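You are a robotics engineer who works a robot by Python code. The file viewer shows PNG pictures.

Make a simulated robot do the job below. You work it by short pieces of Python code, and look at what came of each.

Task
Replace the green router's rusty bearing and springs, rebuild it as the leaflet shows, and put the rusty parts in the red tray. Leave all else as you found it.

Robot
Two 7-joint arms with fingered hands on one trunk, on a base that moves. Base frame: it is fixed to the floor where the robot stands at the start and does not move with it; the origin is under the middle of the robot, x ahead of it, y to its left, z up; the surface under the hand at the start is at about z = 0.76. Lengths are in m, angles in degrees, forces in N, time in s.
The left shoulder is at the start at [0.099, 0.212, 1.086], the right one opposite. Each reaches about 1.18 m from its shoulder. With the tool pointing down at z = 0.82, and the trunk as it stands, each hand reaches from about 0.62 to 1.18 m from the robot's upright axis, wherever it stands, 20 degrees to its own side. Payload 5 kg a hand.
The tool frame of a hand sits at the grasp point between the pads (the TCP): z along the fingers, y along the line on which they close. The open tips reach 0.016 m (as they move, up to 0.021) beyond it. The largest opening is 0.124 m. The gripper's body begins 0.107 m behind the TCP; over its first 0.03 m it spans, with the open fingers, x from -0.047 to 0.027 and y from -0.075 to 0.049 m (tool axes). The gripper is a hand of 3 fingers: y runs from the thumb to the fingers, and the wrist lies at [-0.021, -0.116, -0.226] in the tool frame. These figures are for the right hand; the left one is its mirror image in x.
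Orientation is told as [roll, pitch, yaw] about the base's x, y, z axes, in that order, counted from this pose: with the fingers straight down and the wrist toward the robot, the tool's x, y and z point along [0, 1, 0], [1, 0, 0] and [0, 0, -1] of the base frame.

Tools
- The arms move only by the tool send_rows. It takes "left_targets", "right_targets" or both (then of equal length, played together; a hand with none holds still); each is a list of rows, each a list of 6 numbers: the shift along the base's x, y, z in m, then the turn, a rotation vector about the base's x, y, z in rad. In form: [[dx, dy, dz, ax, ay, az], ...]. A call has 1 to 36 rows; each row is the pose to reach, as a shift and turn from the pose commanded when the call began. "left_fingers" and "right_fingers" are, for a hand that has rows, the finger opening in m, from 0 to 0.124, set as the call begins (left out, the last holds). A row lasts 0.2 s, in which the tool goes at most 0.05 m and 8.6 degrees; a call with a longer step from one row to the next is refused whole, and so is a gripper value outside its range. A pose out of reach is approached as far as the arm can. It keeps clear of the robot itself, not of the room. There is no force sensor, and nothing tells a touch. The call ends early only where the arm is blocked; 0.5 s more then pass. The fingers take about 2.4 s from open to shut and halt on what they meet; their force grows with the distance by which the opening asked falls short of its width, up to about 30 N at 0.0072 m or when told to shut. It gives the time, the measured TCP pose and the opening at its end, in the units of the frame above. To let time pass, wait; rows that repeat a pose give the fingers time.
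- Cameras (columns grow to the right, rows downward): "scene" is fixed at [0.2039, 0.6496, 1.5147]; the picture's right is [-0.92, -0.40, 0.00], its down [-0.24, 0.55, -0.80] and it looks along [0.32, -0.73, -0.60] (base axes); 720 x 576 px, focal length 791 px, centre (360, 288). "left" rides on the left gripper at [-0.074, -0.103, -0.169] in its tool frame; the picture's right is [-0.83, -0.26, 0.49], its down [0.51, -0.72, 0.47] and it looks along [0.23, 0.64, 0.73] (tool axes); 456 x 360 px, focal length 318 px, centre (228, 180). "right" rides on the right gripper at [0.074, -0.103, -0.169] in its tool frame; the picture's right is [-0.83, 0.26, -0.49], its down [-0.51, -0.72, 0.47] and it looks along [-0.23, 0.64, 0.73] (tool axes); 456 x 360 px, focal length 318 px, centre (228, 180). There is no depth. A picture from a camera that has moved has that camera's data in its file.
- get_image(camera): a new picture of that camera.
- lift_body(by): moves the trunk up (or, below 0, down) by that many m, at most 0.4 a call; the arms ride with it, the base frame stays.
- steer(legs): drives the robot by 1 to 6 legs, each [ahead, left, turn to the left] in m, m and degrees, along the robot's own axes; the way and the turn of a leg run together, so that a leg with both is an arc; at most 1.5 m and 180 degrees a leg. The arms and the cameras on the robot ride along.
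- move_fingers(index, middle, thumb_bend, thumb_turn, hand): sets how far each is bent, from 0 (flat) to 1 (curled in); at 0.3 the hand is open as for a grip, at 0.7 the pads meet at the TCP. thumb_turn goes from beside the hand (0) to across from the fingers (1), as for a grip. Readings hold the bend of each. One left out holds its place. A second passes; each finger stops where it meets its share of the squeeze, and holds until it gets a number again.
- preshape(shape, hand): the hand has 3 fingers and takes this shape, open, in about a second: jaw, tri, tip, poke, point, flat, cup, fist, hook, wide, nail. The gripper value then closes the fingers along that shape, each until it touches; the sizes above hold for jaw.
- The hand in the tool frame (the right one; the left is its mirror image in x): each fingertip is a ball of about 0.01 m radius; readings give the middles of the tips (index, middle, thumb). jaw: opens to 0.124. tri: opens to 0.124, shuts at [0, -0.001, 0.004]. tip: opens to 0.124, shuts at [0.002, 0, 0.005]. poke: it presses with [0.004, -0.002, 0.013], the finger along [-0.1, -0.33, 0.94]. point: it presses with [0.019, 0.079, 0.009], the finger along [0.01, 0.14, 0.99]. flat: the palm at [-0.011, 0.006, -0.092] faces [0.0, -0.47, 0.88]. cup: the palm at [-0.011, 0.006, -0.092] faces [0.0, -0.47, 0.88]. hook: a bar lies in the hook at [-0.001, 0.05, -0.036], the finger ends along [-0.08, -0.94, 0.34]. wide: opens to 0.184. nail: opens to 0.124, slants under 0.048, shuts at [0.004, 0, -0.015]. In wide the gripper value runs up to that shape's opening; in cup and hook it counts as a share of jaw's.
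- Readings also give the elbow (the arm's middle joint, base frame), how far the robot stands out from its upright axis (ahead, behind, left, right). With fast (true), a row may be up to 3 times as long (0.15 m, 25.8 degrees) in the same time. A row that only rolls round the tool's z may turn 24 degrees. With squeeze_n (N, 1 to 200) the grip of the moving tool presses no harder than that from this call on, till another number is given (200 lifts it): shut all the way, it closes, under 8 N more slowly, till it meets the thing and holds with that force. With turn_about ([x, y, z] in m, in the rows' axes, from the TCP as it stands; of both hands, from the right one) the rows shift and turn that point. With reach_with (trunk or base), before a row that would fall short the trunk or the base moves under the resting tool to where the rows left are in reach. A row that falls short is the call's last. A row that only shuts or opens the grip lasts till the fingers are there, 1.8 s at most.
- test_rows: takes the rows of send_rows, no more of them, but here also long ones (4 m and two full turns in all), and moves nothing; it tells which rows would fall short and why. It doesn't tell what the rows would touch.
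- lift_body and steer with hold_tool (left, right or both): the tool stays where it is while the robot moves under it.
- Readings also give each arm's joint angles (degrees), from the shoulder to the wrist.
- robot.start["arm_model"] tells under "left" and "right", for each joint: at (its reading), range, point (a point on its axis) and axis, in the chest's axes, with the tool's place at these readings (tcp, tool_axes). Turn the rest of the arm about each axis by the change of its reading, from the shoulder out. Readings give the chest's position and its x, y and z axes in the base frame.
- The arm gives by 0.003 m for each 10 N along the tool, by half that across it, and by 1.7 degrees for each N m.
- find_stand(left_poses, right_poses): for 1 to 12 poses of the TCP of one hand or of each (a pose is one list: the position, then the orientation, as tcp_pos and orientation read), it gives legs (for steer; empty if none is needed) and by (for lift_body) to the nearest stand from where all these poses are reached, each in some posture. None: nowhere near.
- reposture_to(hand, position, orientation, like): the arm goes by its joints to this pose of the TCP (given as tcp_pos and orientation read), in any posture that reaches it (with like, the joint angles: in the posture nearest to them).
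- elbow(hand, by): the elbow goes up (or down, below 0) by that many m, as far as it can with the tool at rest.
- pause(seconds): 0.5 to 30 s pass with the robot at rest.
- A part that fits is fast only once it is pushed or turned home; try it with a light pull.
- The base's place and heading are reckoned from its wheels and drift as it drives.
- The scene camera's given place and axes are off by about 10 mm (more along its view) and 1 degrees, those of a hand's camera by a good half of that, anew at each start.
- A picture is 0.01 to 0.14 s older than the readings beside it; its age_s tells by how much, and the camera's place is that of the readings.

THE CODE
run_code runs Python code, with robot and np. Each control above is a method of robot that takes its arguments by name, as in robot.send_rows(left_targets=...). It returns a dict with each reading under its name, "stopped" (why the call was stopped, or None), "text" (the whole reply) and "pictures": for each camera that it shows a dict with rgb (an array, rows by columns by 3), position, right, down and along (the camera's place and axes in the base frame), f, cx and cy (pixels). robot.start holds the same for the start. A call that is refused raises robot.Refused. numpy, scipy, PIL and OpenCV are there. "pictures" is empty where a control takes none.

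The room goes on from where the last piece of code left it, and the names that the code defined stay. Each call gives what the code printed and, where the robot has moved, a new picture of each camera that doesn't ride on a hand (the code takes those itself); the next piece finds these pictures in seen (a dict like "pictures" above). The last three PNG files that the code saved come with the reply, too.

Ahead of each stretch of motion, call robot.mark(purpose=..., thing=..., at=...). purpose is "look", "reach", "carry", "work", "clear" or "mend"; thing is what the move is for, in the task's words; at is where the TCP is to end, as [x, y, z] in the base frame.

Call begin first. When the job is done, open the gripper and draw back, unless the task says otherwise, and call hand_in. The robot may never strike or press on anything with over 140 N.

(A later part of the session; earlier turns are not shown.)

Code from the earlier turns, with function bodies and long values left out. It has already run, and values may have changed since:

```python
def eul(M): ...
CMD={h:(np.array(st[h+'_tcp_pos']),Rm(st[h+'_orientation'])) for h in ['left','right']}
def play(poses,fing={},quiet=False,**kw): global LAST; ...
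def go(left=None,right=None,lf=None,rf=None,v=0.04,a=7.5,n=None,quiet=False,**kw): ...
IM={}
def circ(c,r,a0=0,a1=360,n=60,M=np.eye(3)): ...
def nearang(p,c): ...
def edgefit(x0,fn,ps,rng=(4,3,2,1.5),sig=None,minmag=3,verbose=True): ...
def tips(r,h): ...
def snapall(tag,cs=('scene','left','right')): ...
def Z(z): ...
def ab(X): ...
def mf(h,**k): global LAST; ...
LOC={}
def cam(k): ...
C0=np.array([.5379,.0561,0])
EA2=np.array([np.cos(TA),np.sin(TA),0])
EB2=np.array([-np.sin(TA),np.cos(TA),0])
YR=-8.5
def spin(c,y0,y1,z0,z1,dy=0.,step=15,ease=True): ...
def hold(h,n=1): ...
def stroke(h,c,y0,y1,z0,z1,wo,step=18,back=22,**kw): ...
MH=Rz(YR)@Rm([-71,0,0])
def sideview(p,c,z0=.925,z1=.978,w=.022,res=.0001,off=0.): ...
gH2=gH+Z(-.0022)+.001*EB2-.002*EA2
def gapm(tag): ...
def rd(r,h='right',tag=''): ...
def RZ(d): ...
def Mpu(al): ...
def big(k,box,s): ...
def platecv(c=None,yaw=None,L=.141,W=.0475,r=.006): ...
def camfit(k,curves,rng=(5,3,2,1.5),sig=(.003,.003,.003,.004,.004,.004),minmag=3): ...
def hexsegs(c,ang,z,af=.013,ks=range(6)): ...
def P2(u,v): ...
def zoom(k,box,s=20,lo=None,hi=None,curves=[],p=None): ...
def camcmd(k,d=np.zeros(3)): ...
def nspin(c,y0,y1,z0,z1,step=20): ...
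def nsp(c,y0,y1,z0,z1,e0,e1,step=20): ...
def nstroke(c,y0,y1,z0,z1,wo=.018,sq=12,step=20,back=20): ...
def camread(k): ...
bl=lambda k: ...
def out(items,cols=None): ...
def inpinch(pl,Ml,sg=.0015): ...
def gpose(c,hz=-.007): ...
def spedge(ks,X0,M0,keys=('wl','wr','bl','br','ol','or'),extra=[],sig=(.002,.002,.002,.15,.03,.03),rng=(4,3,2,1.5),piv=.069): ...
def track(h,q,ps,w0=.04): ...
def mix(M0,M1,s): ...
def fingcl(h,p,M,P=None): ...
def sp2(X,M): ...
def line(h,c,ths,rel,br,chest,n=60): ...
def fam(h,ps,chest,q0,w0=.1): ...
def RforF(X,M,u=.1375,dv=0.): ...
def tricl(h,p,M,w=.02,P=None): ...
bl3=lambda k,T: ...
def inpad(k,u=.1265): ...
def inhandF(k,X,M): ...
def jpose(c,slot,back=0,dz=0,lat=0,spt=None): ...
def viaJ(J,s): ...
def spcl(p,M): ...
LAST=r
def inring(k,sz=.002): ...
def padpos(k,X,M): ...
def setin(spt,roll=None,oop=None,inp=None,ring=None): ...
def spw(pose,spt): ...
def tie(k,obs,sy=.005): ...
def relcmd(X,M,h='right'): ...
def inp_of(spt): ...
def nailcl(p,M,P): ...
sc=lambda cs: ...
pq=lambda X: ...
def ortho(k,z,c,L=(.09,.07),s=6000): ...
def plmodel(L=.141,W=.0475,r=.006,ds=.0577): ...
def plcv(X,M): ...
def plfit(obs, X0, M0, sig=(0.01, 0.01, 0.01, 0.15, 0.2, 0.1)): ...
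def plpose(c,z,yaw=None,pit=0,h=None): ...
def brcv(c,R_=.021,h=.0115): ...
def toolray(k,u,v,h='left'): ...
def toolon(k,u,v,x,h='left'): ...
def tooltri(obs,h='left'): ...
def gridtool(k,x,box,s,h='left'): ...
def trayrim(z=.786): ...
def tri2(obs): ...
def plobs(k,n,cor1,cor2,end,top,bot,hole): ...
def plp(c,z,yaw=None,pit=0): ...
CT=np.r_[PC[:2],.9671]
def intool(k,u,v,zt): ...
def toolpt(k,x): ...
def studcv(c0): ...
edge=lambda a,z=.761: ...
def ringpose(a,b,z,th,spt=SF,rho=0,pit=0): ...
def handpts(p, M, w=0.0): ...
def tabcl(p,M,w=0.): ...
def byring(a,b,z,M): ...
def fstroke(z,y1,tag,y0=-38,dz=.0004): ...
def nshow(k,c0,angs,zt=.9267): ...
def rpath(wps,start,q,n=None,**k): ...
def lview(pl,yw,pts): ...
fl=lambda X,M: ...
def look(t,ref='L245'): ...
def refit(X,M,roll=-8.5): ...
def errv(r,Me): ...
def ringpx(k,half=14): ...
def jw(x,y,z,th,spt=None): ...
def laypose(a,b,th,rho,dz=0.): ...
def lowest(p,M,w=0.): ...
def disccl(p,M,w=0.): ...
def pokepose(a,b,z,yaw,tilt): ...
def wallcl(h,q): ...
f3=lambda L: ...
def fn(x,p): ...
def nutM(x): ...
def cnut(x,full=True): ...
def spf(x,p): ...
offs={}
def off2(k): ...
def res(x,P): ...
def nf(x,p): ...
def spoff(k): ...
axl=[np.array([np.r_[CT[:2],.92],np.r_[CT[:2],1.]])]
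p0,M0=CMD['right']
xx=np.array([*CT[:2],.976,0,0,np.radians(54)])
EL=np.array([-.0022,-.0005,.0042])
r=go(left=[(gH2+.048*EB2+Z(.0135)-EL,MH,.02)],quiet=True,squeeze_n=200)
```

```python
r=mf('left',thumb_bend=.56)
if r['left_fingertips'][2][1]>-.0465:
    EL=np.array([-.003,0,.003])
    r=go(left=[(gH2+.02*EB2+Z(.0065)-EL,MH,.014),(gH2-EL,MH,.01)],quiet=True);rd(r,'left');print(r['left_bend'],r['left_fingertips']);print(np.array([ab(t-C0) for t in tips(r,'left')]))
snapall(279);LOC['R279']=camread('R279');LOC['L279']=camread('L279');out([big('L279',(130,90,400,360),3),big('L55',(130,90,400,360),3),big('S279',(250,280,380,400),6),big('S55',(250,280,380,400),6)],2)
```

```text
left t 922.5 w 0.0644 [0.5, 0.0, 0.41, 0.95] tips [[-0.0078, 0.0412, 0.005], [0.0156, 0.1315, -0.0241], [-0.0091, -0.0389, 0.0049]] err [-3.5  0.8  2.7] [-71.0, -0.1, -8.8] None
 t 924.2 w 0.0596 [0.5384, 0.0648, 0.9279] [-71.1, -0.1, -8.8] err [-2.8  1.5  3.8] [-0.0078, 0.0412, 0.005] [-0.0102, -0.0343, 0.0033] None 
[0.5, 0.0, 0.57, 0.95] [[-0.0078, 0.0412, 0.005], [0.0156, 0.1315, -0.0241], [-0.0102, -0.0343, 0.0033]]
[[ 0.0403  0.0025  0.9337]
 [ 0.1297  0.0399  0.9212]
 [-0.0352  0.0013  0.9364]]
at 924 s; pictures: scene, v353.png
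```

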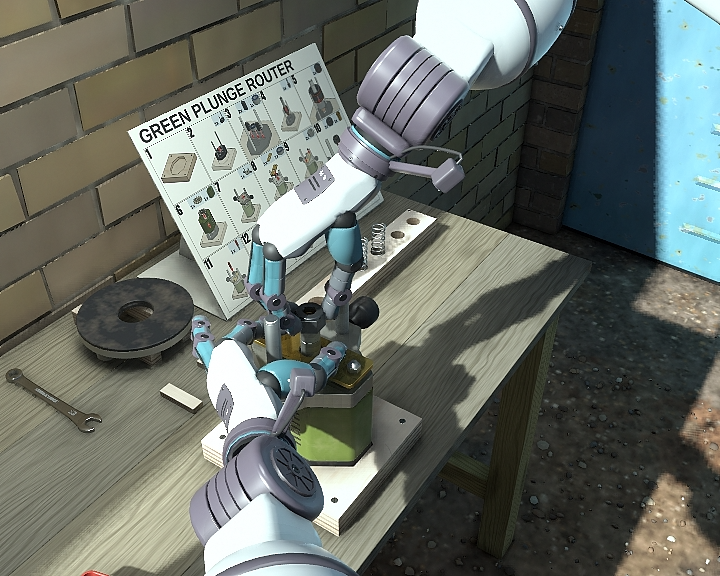

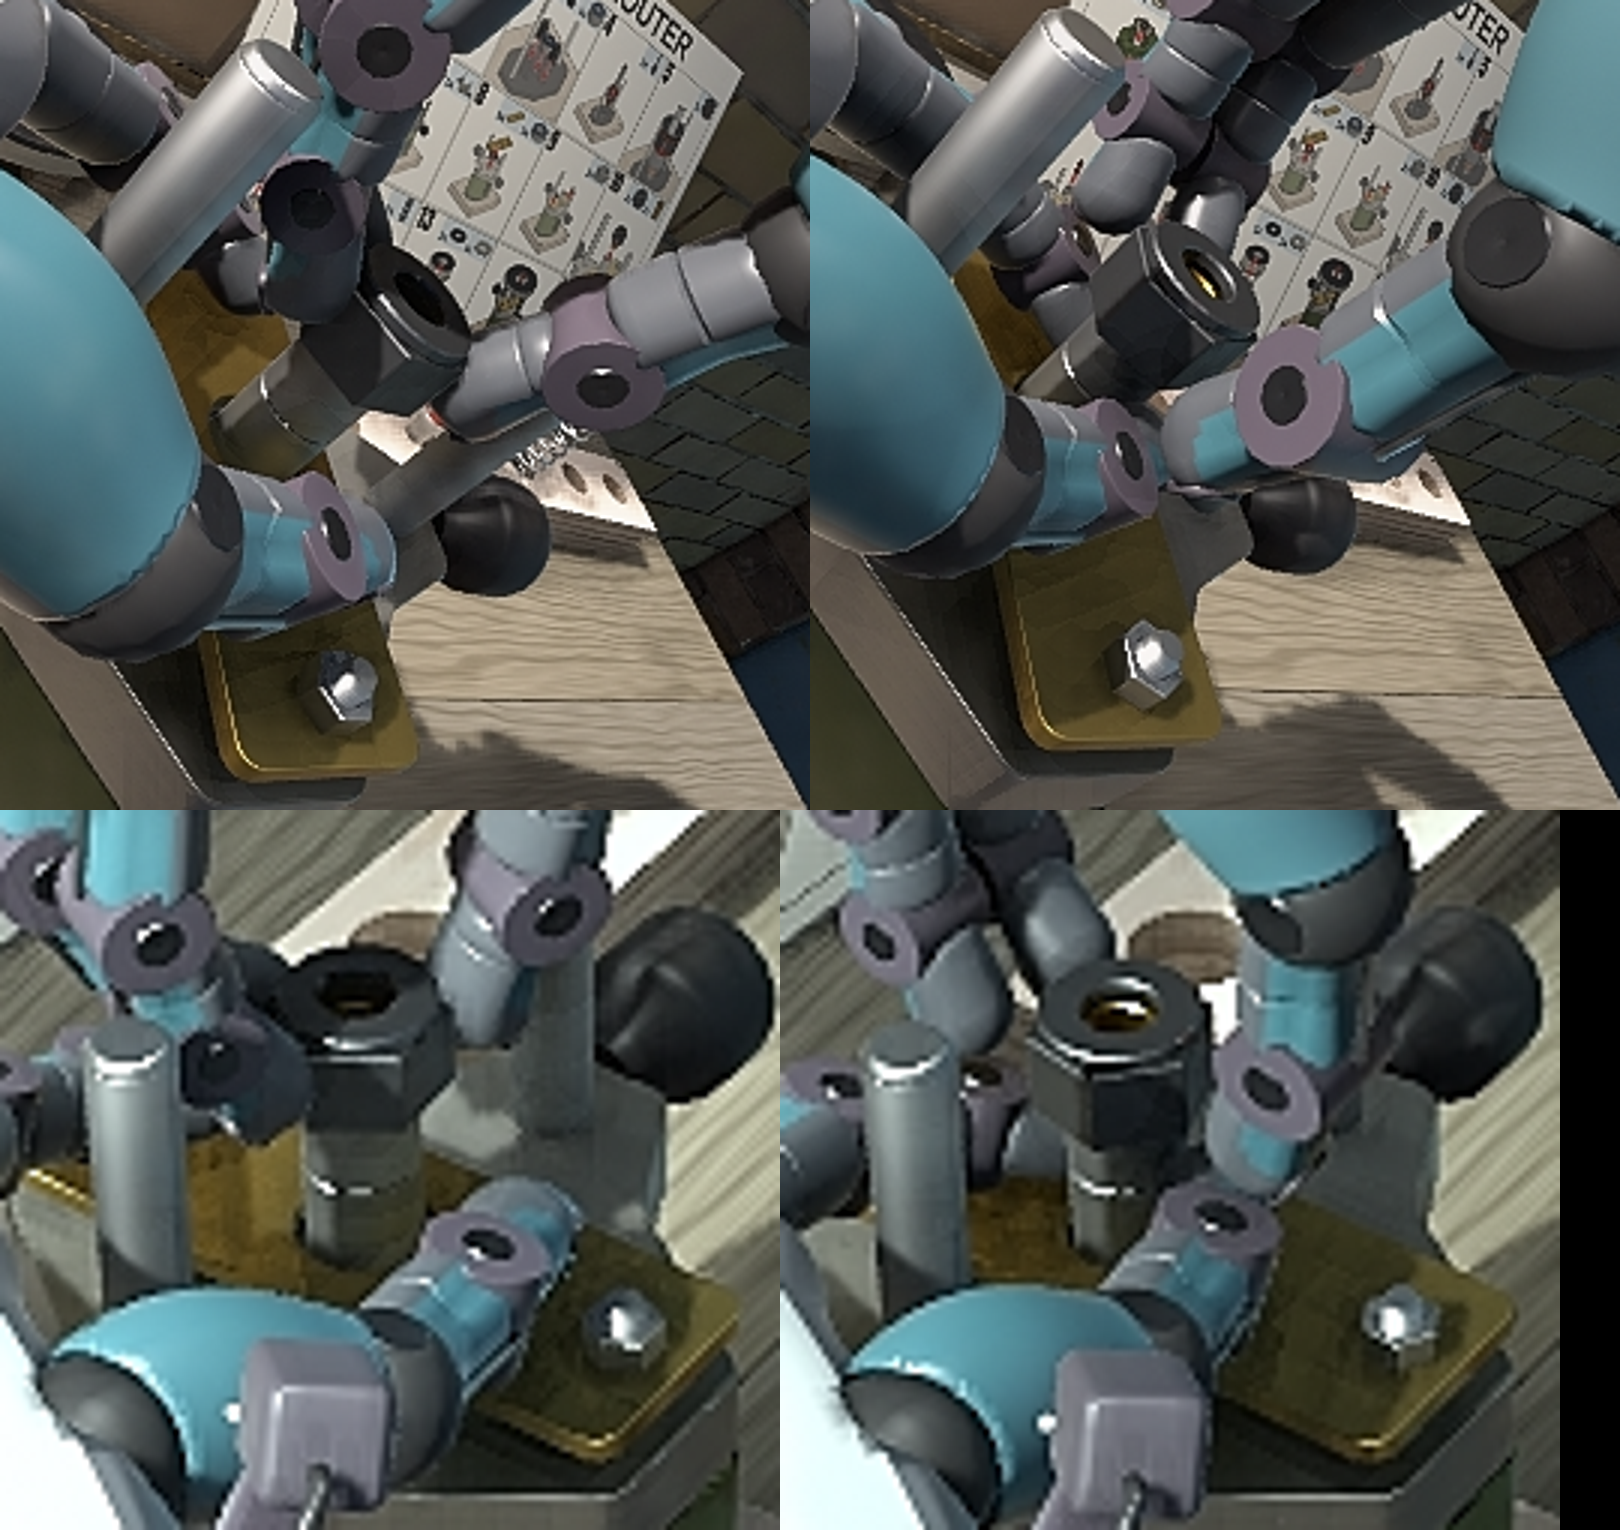

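```python
p0,M0=CMD['left'];d=-.0038*EA2-.0015*EB2-Z(.001)
robot.mark(purpose='work',thing='spindle (hold it against turning)',at=[float(v) for v in gH2])
r=play({'left':[(p0+d,M0)]},quiet=True)
r=mf('left',index=.8,thumb_bend=.8);print(np.array([ab(t-C0) for t in tips(r,'left')]));rd(r)
snapall(280);LOC['R280']=camread('R280');LOC['L280']=camread('L280');print(gapm(280),gapm(55),gapm(64))
out([big('L280',(130,90,400,360),3),big('L55',(130,90,400,360),3),big('S280',(250,280,380,400),6),big('S279',(250,280,380,400),6)],2)
```

```text
left t 926.1 w 0.0209 [0.61, 0.0, 0.68, 0.97] tips [[-0.0116, 0.0249, 0.0042], [0.0156, 0.1315, -0.0241], [-0.0109, -0.0105, 0.0014]] err [-4.5 -0.5  2.9] [-71.0, -0.2, -8.8] None
[[ 0.0189 -0.0023  0.9357]
 [ 0.1246  0.0361  0.9196]
 [-0.0166 -0.0004  0.9358]]
 t 926.1 w 0.0203 [0.5412, 0.0533, 0.9723] [0.2, -0.2, 42.8] err [-0.5 -1.   6.5] [0.0124, 0.0187, 0.0046] [-0.0021, -0.0229, 0.0023] None 
(np.float64(2.0), 0.72, 0.87) (np.float64(-0.7), 0.55, 0.78) (np.float64(2.5), 0.5, 0.79)
at 926 s; pictures: scene, v354.png
```

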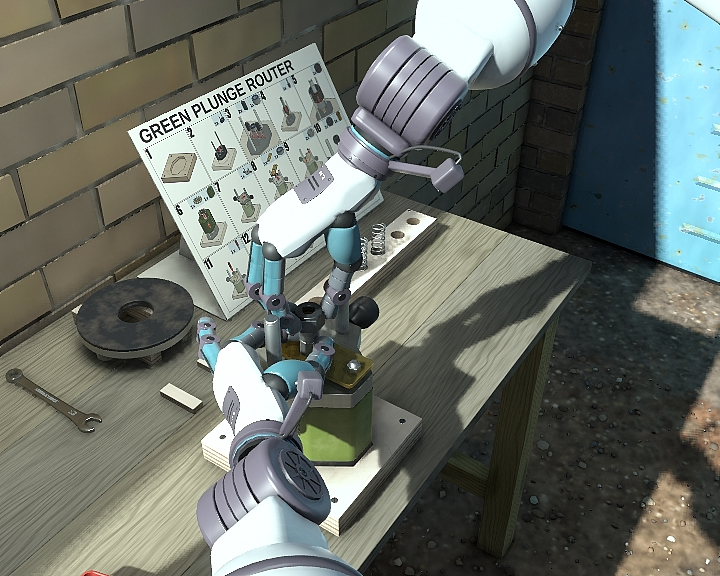

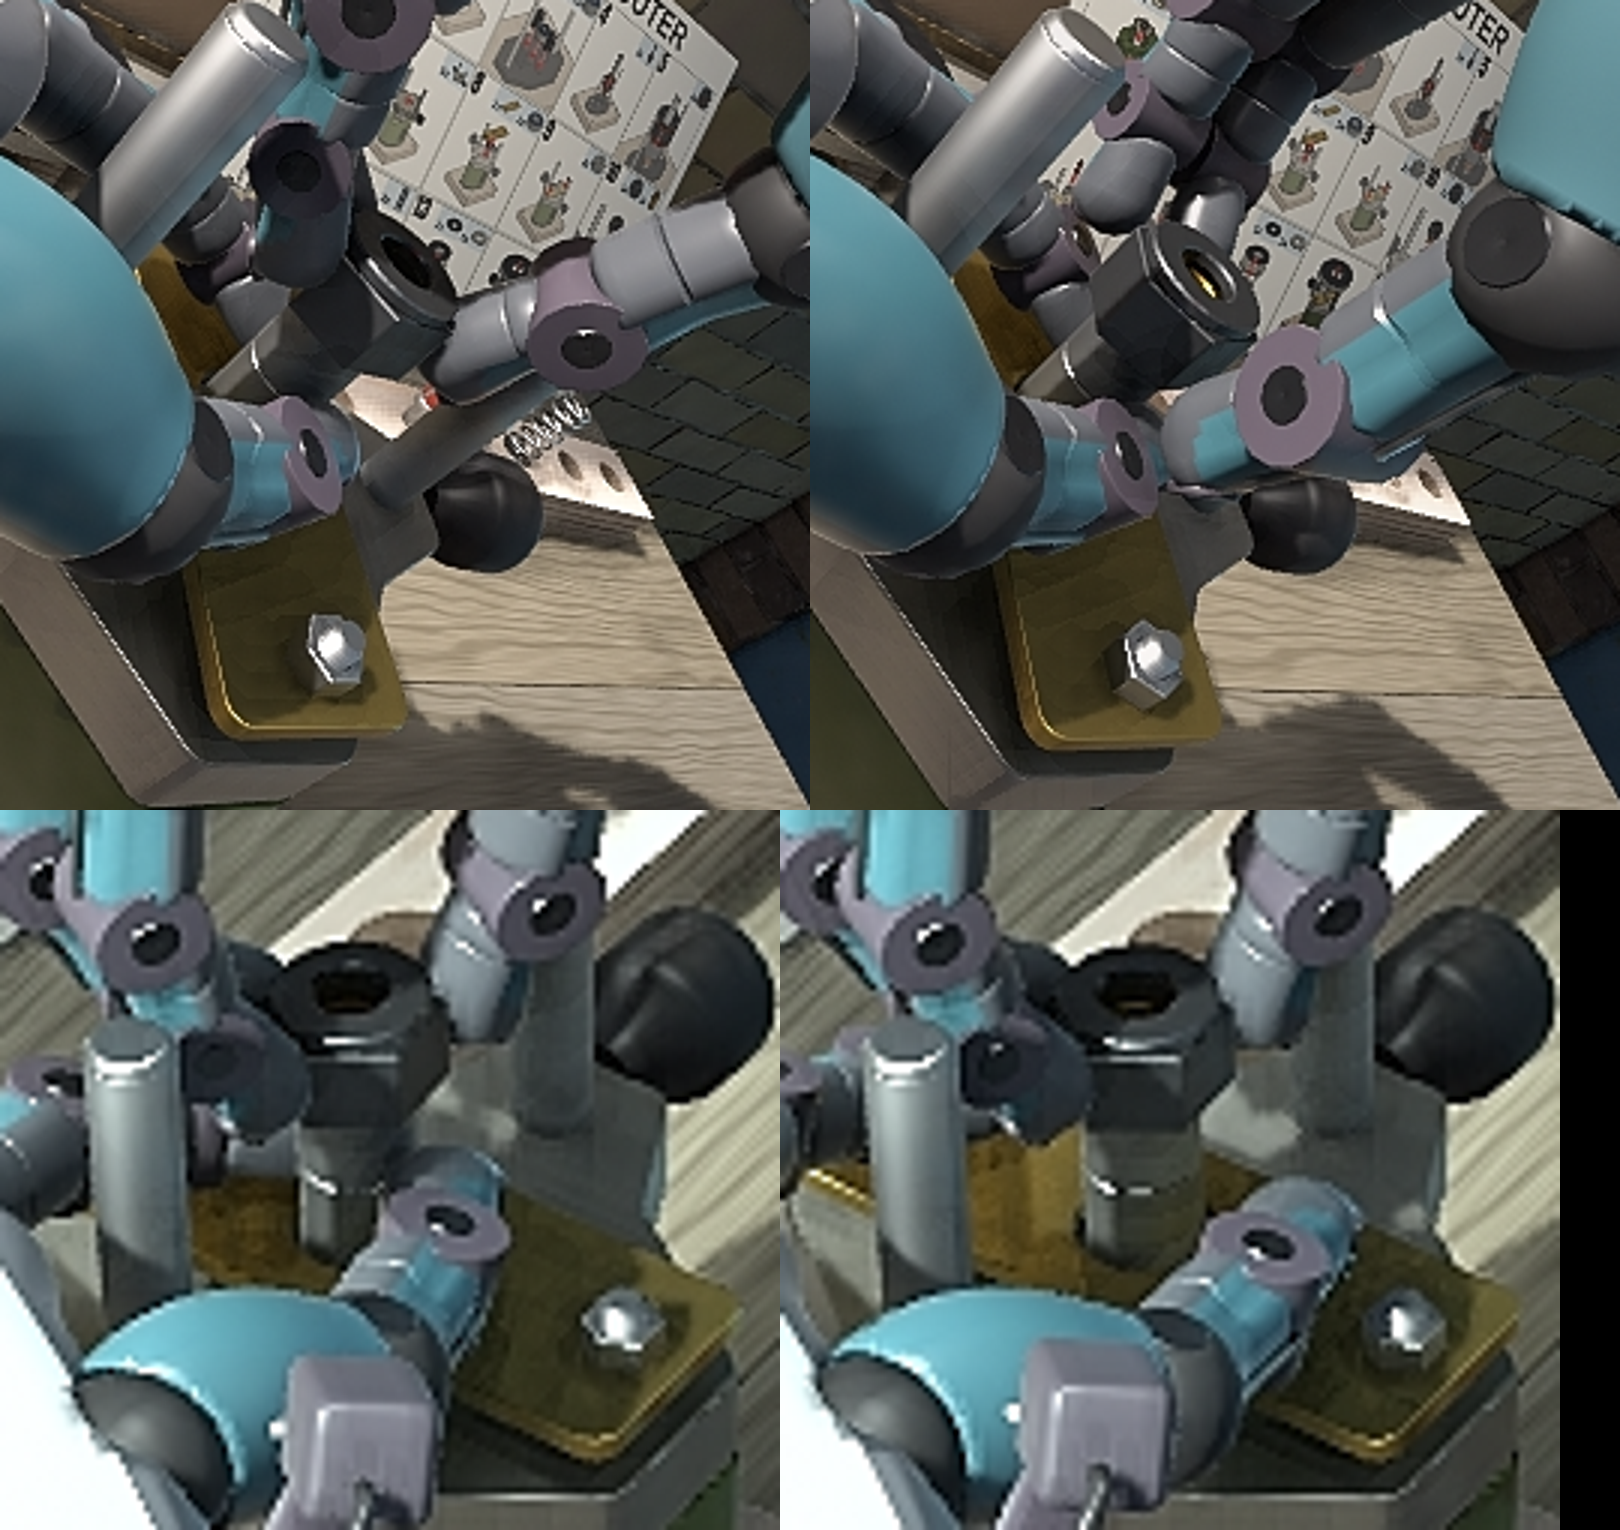

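```python
CC2=np.array([.5400,.0568,0]);p0,M0=CMD['right']
robot.mark(purpose='work',thing='collet nut (screw on)',at=[float(v) for v in p0])
ps=[(p0-Z(.001),M0)]
for i,a in enumerate((6,14,22,36,52,68,84,97,105)):
    s=a/105;off=RZ(-a)@((p0-CC2)*[1,1,0])*(1-.5*s);ps.append((CC2+off+Z(p0[2]-.0012-.0006*s),RZ(-a)@M0))
r=play({'right':ps},quiet=True,squeeze_n=200);rd(r);print(r['left_fingertips'])
def gp(tag):
    snapall(tag);LOC['L%s'%tag]=LOC['L280']|{'rgb':IM['L%s'%tag]['rgb']};print(tag,'gap',gapm(tag));return sideview(cam('L%s'%tag),[.5395,.056],off=.012,z1=.984)
t=[sideview(cam('L280'),[.5395,.056],off=.012,z1=.984),gp(281)]
zc=.9612
r=stroke('right',CC2,YR+54,YR-54,zc,zc-.0012,.043,step=15,back=21);t.append(gp(282))
out(t+[big('S282',(270,280,350,370),6)],4)
```

```text
t 928.5 w 0.0135 [0.5388, 0.0554, 0.97] [0.4, 0.1, -61.8] err [ 0.2 -0.9  6. ] [0.0132, 0.016, 0.0048] [-0.0042, -0.0169, 0.0018] None 
[[-0.0108, 0.026, 0.0032], [0.0156, 0.1315, -0.0241], [-0.0126, -0.0098, 0.0021]]
281 gap (np.float64(-0.6), 0.33, 0.87)
t 934.4 w 0.0161 [0.1, -0.4, -62.6] err [ 2.6 -1.2  4.5] [[0.0129, 0.012, 0.0037], [-0.0124, 0.0168, 0.0039], [0.0016, -0.019, 0.0017]] None
282 gap (np.float64(-1.1), 0.3, 0.78)
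at 934 s; pictures: scene, v355.png
```

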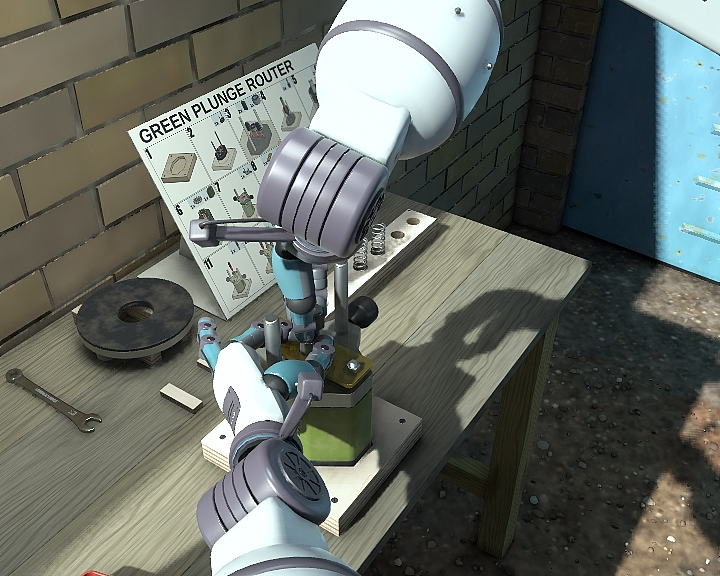

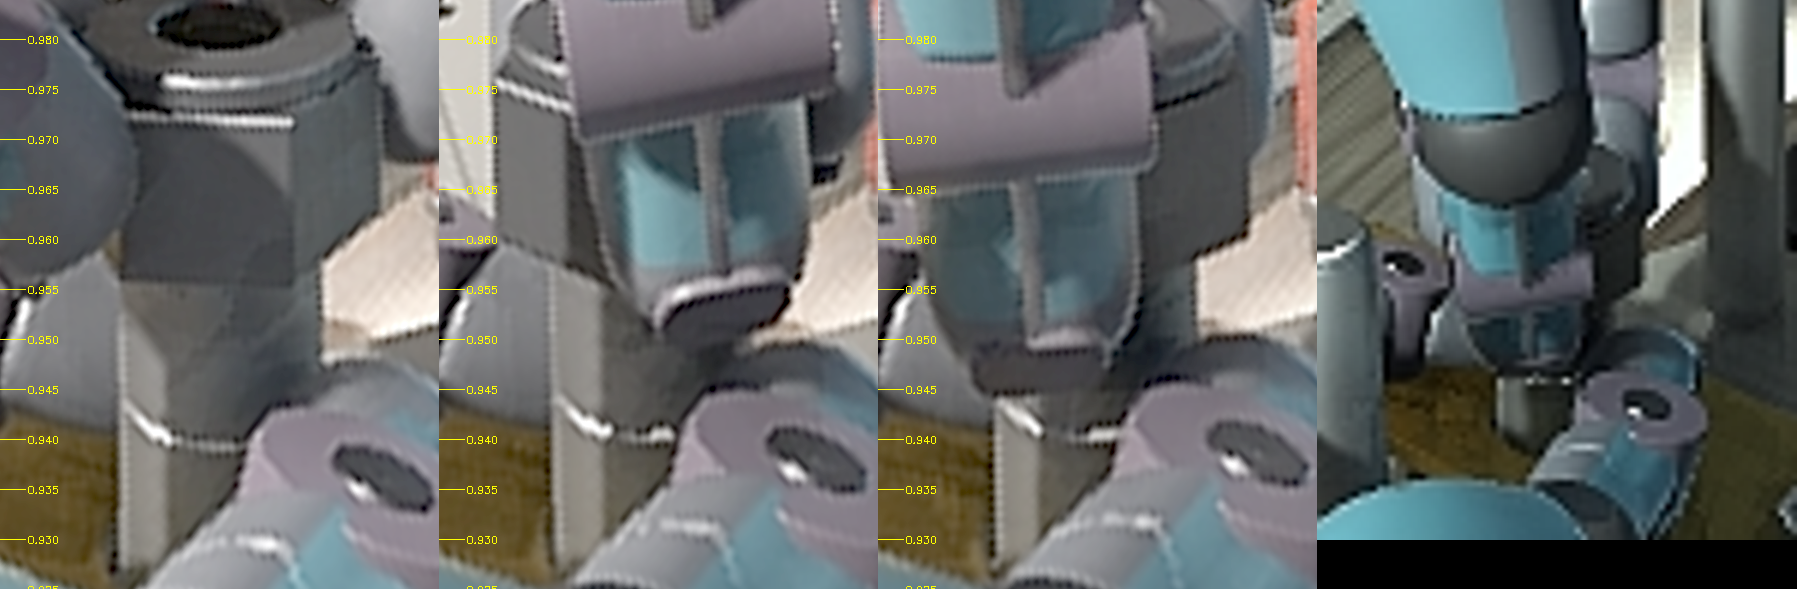

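```python
for k in('R56','R57','R58','R60','R62','R71'):
    l=IM[k]['last'];print(k,l['right_gripper_width'],l['right_fingertips'],l['right_tcp_pos'],l['right_orientation'])
def back(y,z,w=.043,step=21):
    r=play({'right':hold('right')+spin(CC2,eul(CMD['right'][1])[2],y,CMD['right'][0][2],z,step=step)},{'right':w},quiet=True);rd(r,tag='open');return r
r=back(43,zc-.0003)
t=[sideview(cam('L280'),[.5395,.056],off=.012,z1=.984),gp(283),sideview(cam('L55'),[.5415,.056],off=.012,z1=.984)]
LOC['R283']=camread('R283')
out(t+[big('S283',(270,280,350,370),6),big('R283',(170,180,290,300),5)],5)
```

```text
R56 0.0228 [[0.0126, 0.0224, 0.0034], [-0.0135, 0.0174, 0.0033], [-0.0004, -0.0221, 0.0031]] [0.5418, 0.0551, 0.963] [0.0, -0.3, 43.1]
R57 0.0222 [[0.0121, 0.0217, 0.0049], [-0.0132, 0.0189, 0.0033], [-0.0015, -0.0199, 0.0028]] [0.5397, 0.0543, 0.9646] [0.0, -0.1, 43.1]
R58 0.0235 [[0.0121, 0.0219, 0.0029], [-0.0135, 0.019, 0.0046], [-0.0005, -0.0211, 0.003]] [0.5415, 0.0551, 0.9637] [-0.1, -0.1, 43.3]
R60 0.0214 [[0.0131, 0.0188, 0.0039], [-0.013, 0.0185, 0.0053], [0.0031, -0.0204, 0.0026]] [0.5427, 0.0558, 0.9677] [-0.1, 0.1, 45.7]
R62 0.0168 [[0.0136, 0.0177, 0.0054], [-0.0131, 0.0137, 0.0031], [-0.0006, -0.0175, 0.0016]] [0.5426, 0.055, 0.9692] [-0.1, -0.1, 45.6]
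R71 0.0219 [[0.0124, 0.0202, 0.005], [-0.0125, 0.0202, 0.0049], [-0.0001, -0.0259, 0.0048]] [0.5403, 0.0561, 0.9692] [0.1, -0.2, 9.1]
open t 937.4 w 0.0444 [0.5395, 0.0555, 0.9651] [-0.4, -0.1, 42.9] err [-0.5 -1.3  4.2] [0.0124, 0.0307, 0.0049] [-0.0012, -0.0332, 0.0035] None 
283 gap (np.float64(7.5), 0.77, 0.57)
at 937 s; pictures: scene, v356.png
```

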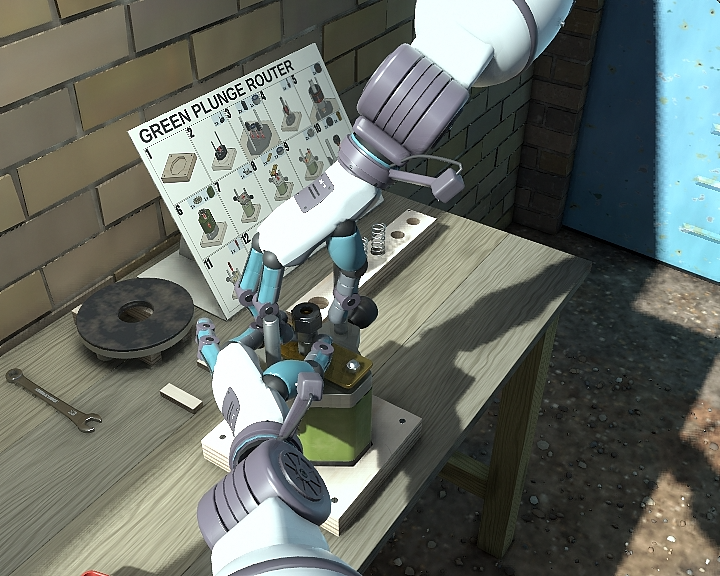

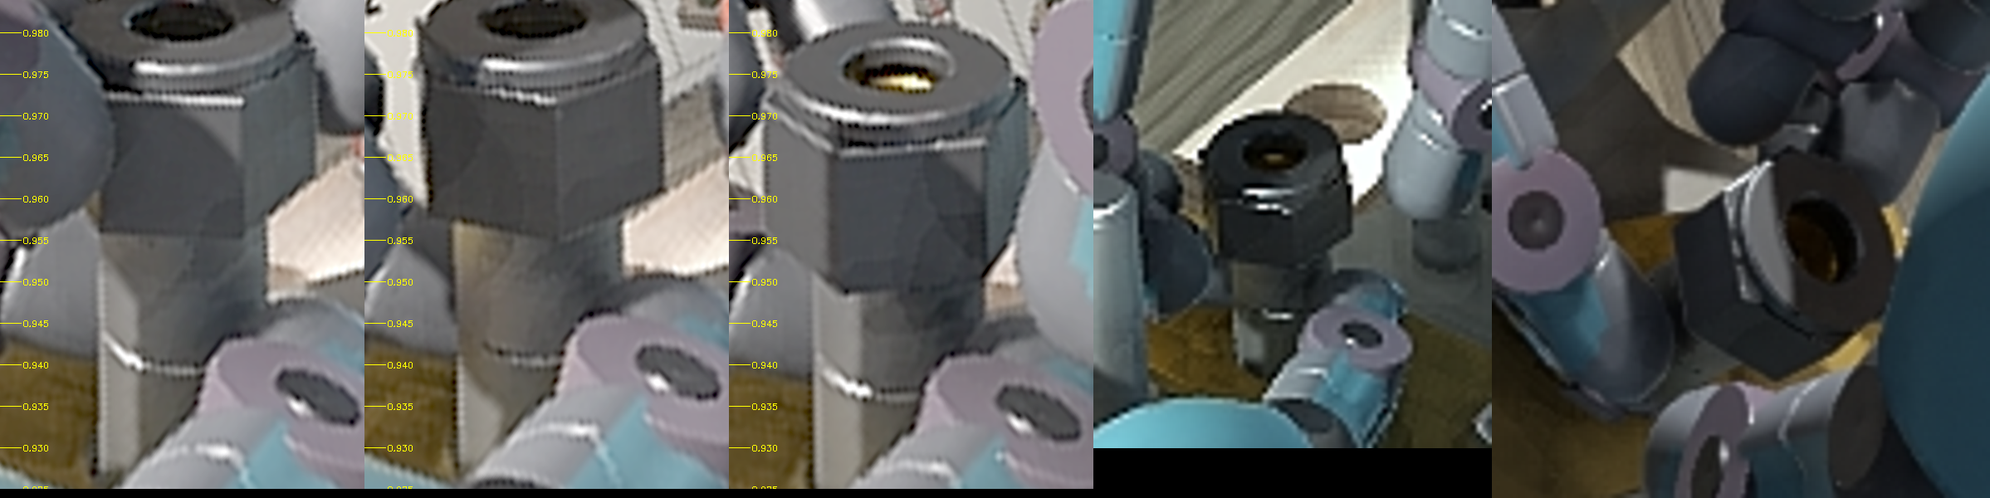

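```python
def ntop(tag):
    p=cam('S%s'%tag)
    def fn(x,p):
        a=nearang(p,x);return [circ([x[0],.0562,x[1]],.0137,a+110,a+250,24),circ([x[0],.0562,x[1]],.0072,a-70,a+70,16)]
    def fn2(x,p): return fn([x[0],x[2]],p)
    best=[edgefit([.539,.0562,z],fn2,[p],rng=(1.5,1,1),sig=(.002,.001,.003),verbose=False) for z in(.971,.9735,.976)]
    return [round(float(b[2]),4) for b in best]
print({k:ntop(k) for k in(35,44,47,48,55,64,70,280,283)})
t=[];cnt=284
for i in range(4):
    z0=CMD['right'][0][2]
    r=play({'right':hold('right')+spin(CC2,43,-62,z0,z0-.0009,step=15)},{'right':0.},quiet=True);rd(r,tag='turned');print(r['left_fingertips'][0],r['left_fingertips'][2])
    if r['stopped']: break
    r=back(43,z0-.00045);t.append(gp(cnt));print(ntop(cnt));cnt+=1
out(t+[big('S%d'%k,(290,295,330,350),10) for k in range(284,cnt)],4)
```

```text
{35: [0.97, 0.9718, 0.9762], 44: [0.9701, 0.9705, 0.9765], 47: [0.9695, 0.9713, 0.9767], 48: [0.9712, 0.9717, 0.9772], 55: [0.97, 0.9714, 0.9778], 64: [0.9706, 0.9746, 0.9747], 70: [0.9707, 0.9741, 0.9742], 280: [0.9708, 0.9741, 0.9753], 283: [0.9701, 0.974, 0.9745]}
turned t 940.3 w 0.0222 [0.5415, 0.0566, 0.9648] [-0.1, -0.3, -62.4] err [ 1.5 -0.2  4.8] [0.0127, 0.0176, 0.0046] [0.0023, -0.0206, 0.0035] None 
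[-0.011, 0.0255, 0.004] [-0.0139, -0.0106, 0.0019]
open t 943.1 w 0.0413 [0.5407, 0.0571, 0.9656] [-0.2, -0.2, 42.9] err [0.7 0.3 5.1] [0.0122, 0.031, 0.0047] [0.0, -0.0333, 0.0047] None 
284 gap (np.float64(1.4), 0.79, 0.53)
[0.9694, 0.9737, 0.9744]
turned t 946.0 w 0.0195 [0.5413, 0.0573, 0.9652] [0.3, 0.0, -62.1] err [1.3 0.5 5.6] [0.011, 0.016, 0.0039] [0.0029, -0.0155, 0.0026] None 
[-0.0114, 0.0234, 0.0034] [-0.0148, -0.0085, 0.001]
open t 948.9 w 0.041 [0.5411, 0.0568, 0.9649] [-0.1, -0.3, 43.0] err [1.1 0.  4.9] [0.0112, 0.0304, 0.0053] [-0.0003, -0.0335, 0.0038] None 
285 gap (np.float64(-3.0), 0.86, 0.53)
[0.9698, 0.9726, 0.9735]
turned t 951.8 w 0.0194 [0.5421, 0.0574, 0.9645] [0.2, -0.1, -62.3] err [2.1 0.6 5.4] [0.013, 0.0144, 0.0033] [0.001, -0.0154, 0.0019] None 
[-0.0117, 0.0244, 0.0038] [-0.0138, -0.0072, 0.0013]
open t 954.6 w 0.0423 [0.5412, 0.056, 0.9655] [-0.5, -0.2, 42.3] err [ 1.2 -0.8  5.9] [0.0131, 0.0295, 0.0054] [-0.0003, -0.033, 0.0046] None 
286 gap (np.float64(5.6), 0.88, 0.53)
[0.9709, 0.9715, 0.9729]
turned t 957.4 w 0.0212 [0.5399, 0.0571, 0.9626] [0.3, 0.2, -62.1] err [-0.1  0.3  3.9] [0.0119, 0.0189, 0.0039] [-0.0009, -0.017, 0.0019] None 
[-0.0112, 0.0246, 0.0047] [-0.0142, -0.0083, 0.0015]
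open t 960.1 w 0.0441 [0.5405, 0.0573, 0.9635] [-0.5, -0.5, 42.5] err [0.5 0.5 4.4] [0.0128, 0.0267, 0.0041] [-0.0003, -0.0323, 0.0028] None 
287 gap (np.float64(5.7), 0.8, 0.49)
[0.9717, 0.9722, 0.9735]
at 960 s; pictures: scene, v357.png
```

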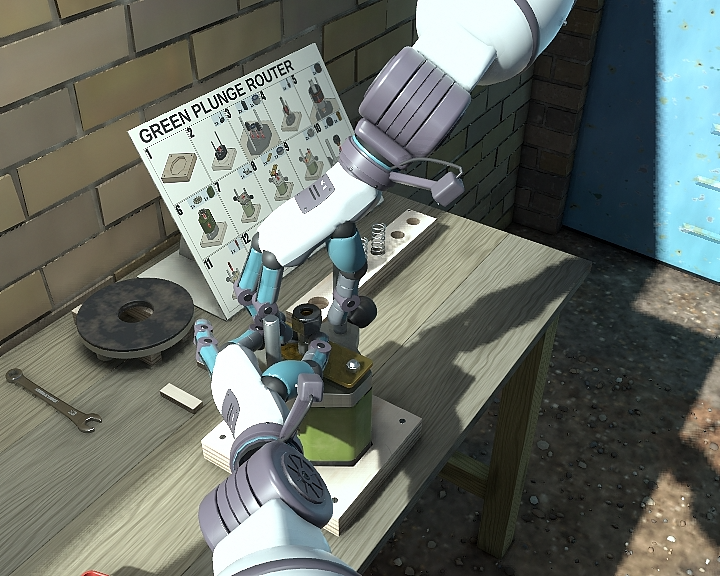

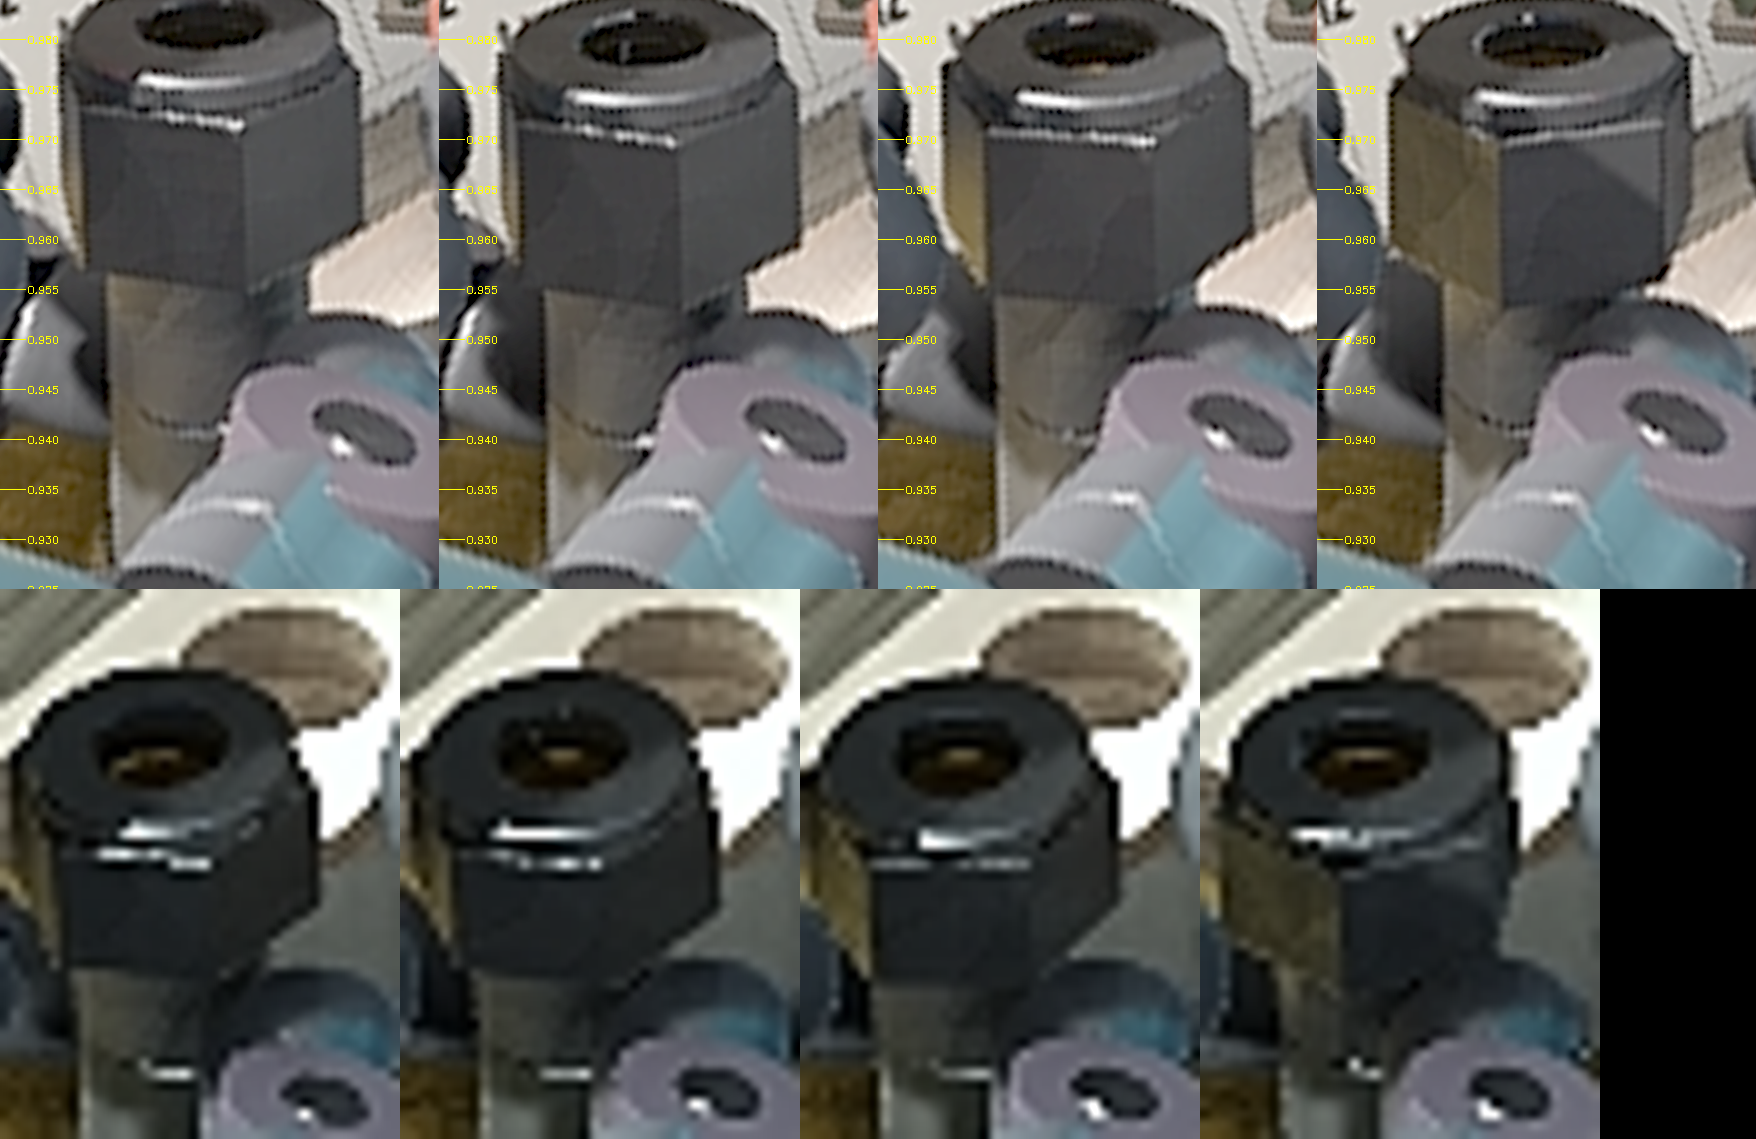

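```python
def sv2(k,c,z0=.93,z1=.988): return sideview(cam(k),c,z0=z0,z1=z1,w=.019,off=.011)
out([sv2('L47',[.5385,.056]),sv2('L48',[.5415,.055]),sv2('L55',[.5415,.056]),sv2('L286',[.5405,.056]),sv2('L287',[.5405,.056])]+[big('S%d'%k,(290,295,328,350),10) for k in(47,48,55,286,287)],5)
print([ (k,cam(k)['position'].round(4)) for k in('L47','L48','L55','L287')]);print(np.array([ab(t-C0) for t in tips(LAST,'left')]))
```

```text
[('L47', array([0.4476, 0.2108, 1.0539])), ('L48', array([0.447 , 0.2112, 1.0554])), ('L55', array([0.4458, 0.2117, 1.0504])), ('L287', array([0.4424, 0.21  , 1.0515]))]
[[ 0.0187  0.0019  0.9331]
 [ 0.1261  0.041   0.9183]
 [-0.0111  0.0017  0.9391]]
at 960 s; pictures: v358.png
```

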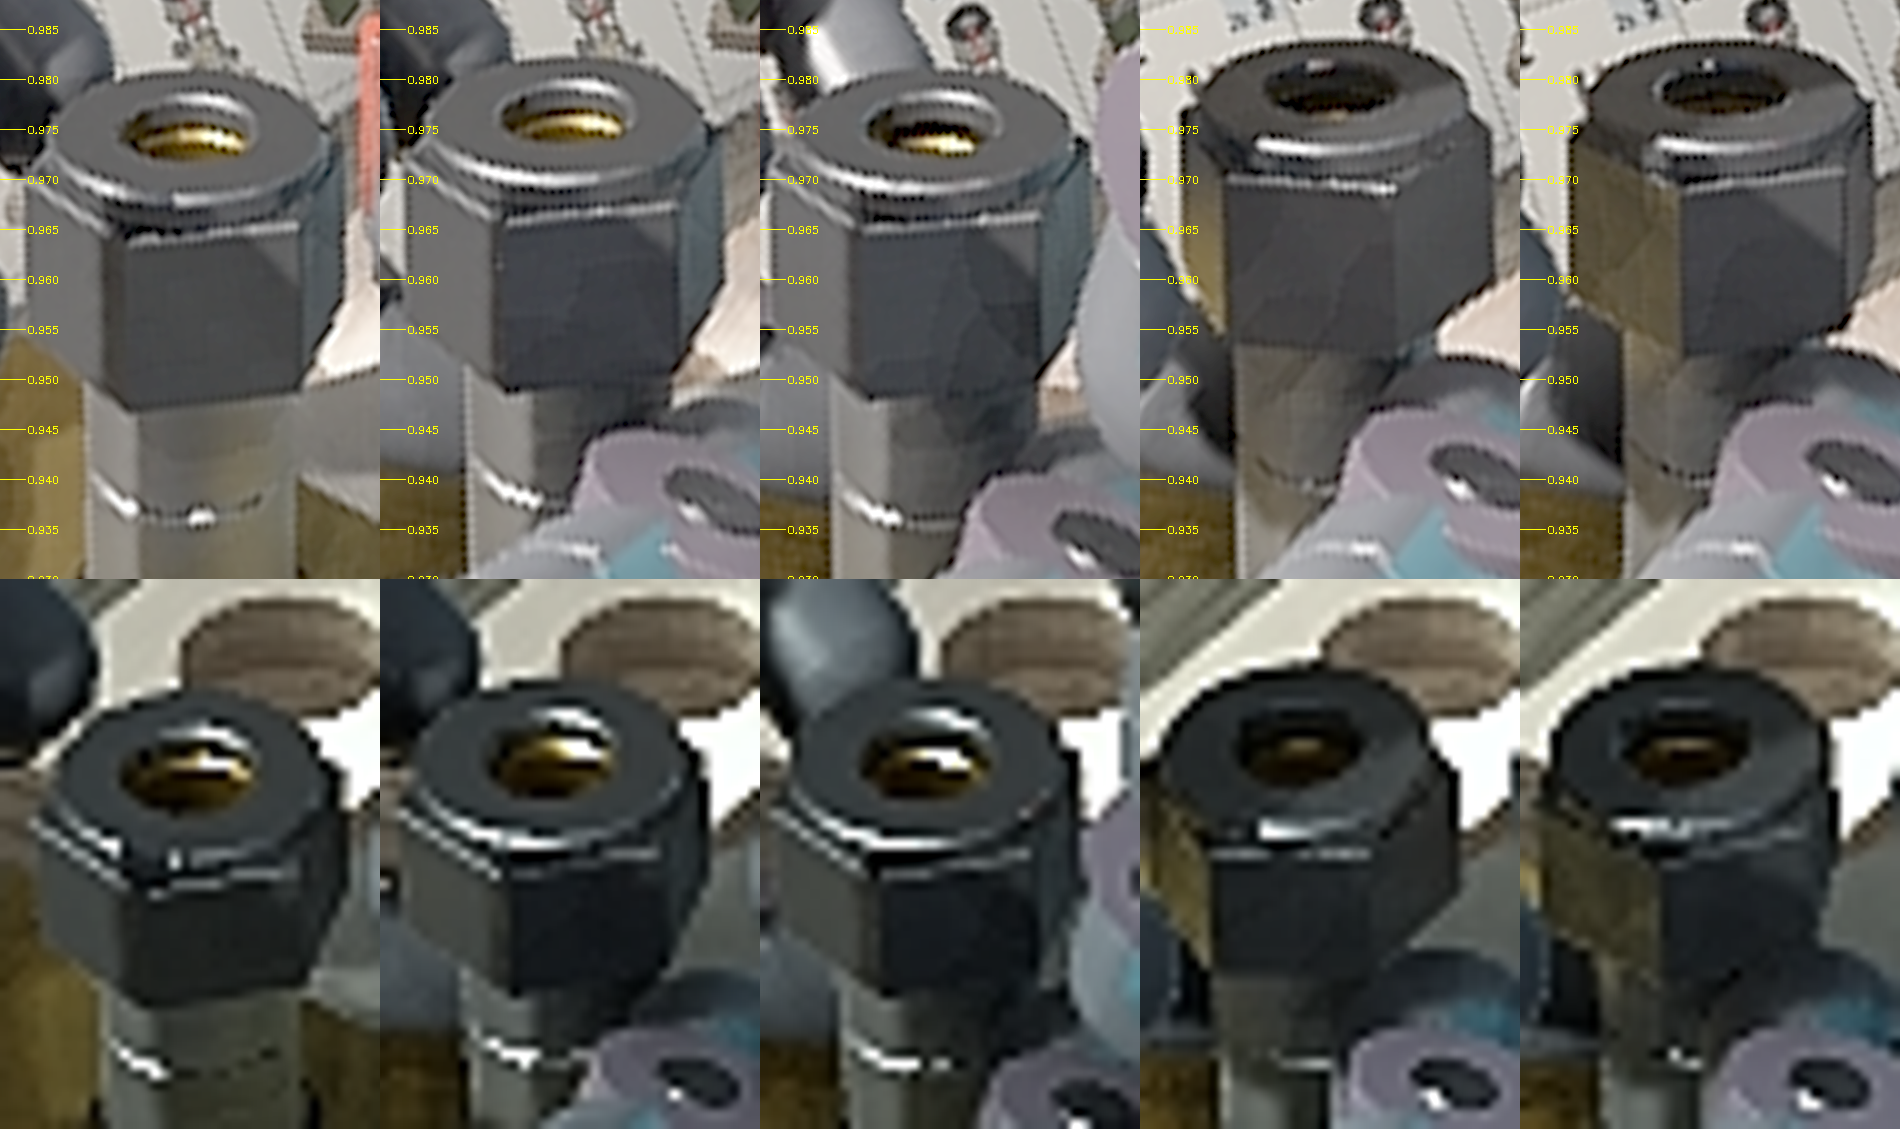

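```python
t=[]
for i in range(2):
    z0=CMD['right'][0][2];pr=hold('right')+spin(CC2,43,-62,z0,z0-.0009,step=15)
    if i==0: r=play({'right':pr,'left':[(CMD['left'][0]-Z(.0015)-.001*EA2,MH)]*len(pr)},{'right':0.},quiet=True)
    else: r=play({'right':pr},{'right':0.},quiet=True)
    rd(r,tag='turned');print(r['left_fingertips'][0],r['left_fingertips'][2],np.array([ab(t_-C0) for t_ in tips(r,'left')])[[0,2]])
    if r['stopped']: break
    r=back(43,z0-.00045);snapall(cnt);LOC['L%d'%cnt]=camread('L%d'%cnt);cnt+=1
ks=(287,cnt-2,cnt-1)
out([sv2('L47',[.5385,.056])]+[sv2('L%d'%k,[.5405,.056]) for k in ks]+[big('S%d'%k,(290,295,328,350),10) for k in(47,)+ks],4)
```

```text
turned t 962.2 w 0.0185 [0.5403, 0.0568, 0.9651] [0.0, 0.2, -61.9] err [0.3 0.  6.9] [0.0142, 0.0187, 0.0044] [-0.0069, -0.0176, 0.0021] None 
[-0.0113, 0.0249, 0.0047] [-0.0143, -0.0055, 0.0001] [[ 0.0182 -0.0027  0.936 ]
 [-0.0123 -0.0001  0.9402]]
open t 965.2 w 0.0414 [0.541, 0.0561, 0.9641] [-0.4, -0.5, 42.6] err [ 1.  -0.7  5.4] [0.0135, 0.0282, 0.0042] [-0.0006, -0.0332, 0.0038] None 
turned t 967.9 w 0.0157 [0.5423, 0.0563, 0.9639] [0.3, -0.3, -61.9] err [ 2.3 -0.5  6.1] [0.0131, 0.0135, 0.0045] [0.002, -0.021, 0.0035] None 
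[-0.0109, 0.0242, 0.0035] [-0.0144, -0.0066, 0.0011] [[ 0.0175  0.0006  0.9351]
 [-0.0134  0.001   0.939 ]]
open t 970.6 w 0.043 [0.5401, 0.0575, 0.9634] [-0.5, -0.3, 42.3] err [0.1 0.7 5.2] [0.0135, 0.0247, 0.0036] [-0.0004, -0.0327, 0.0031] None
at 971 s; pictures: scene, v359.png
```

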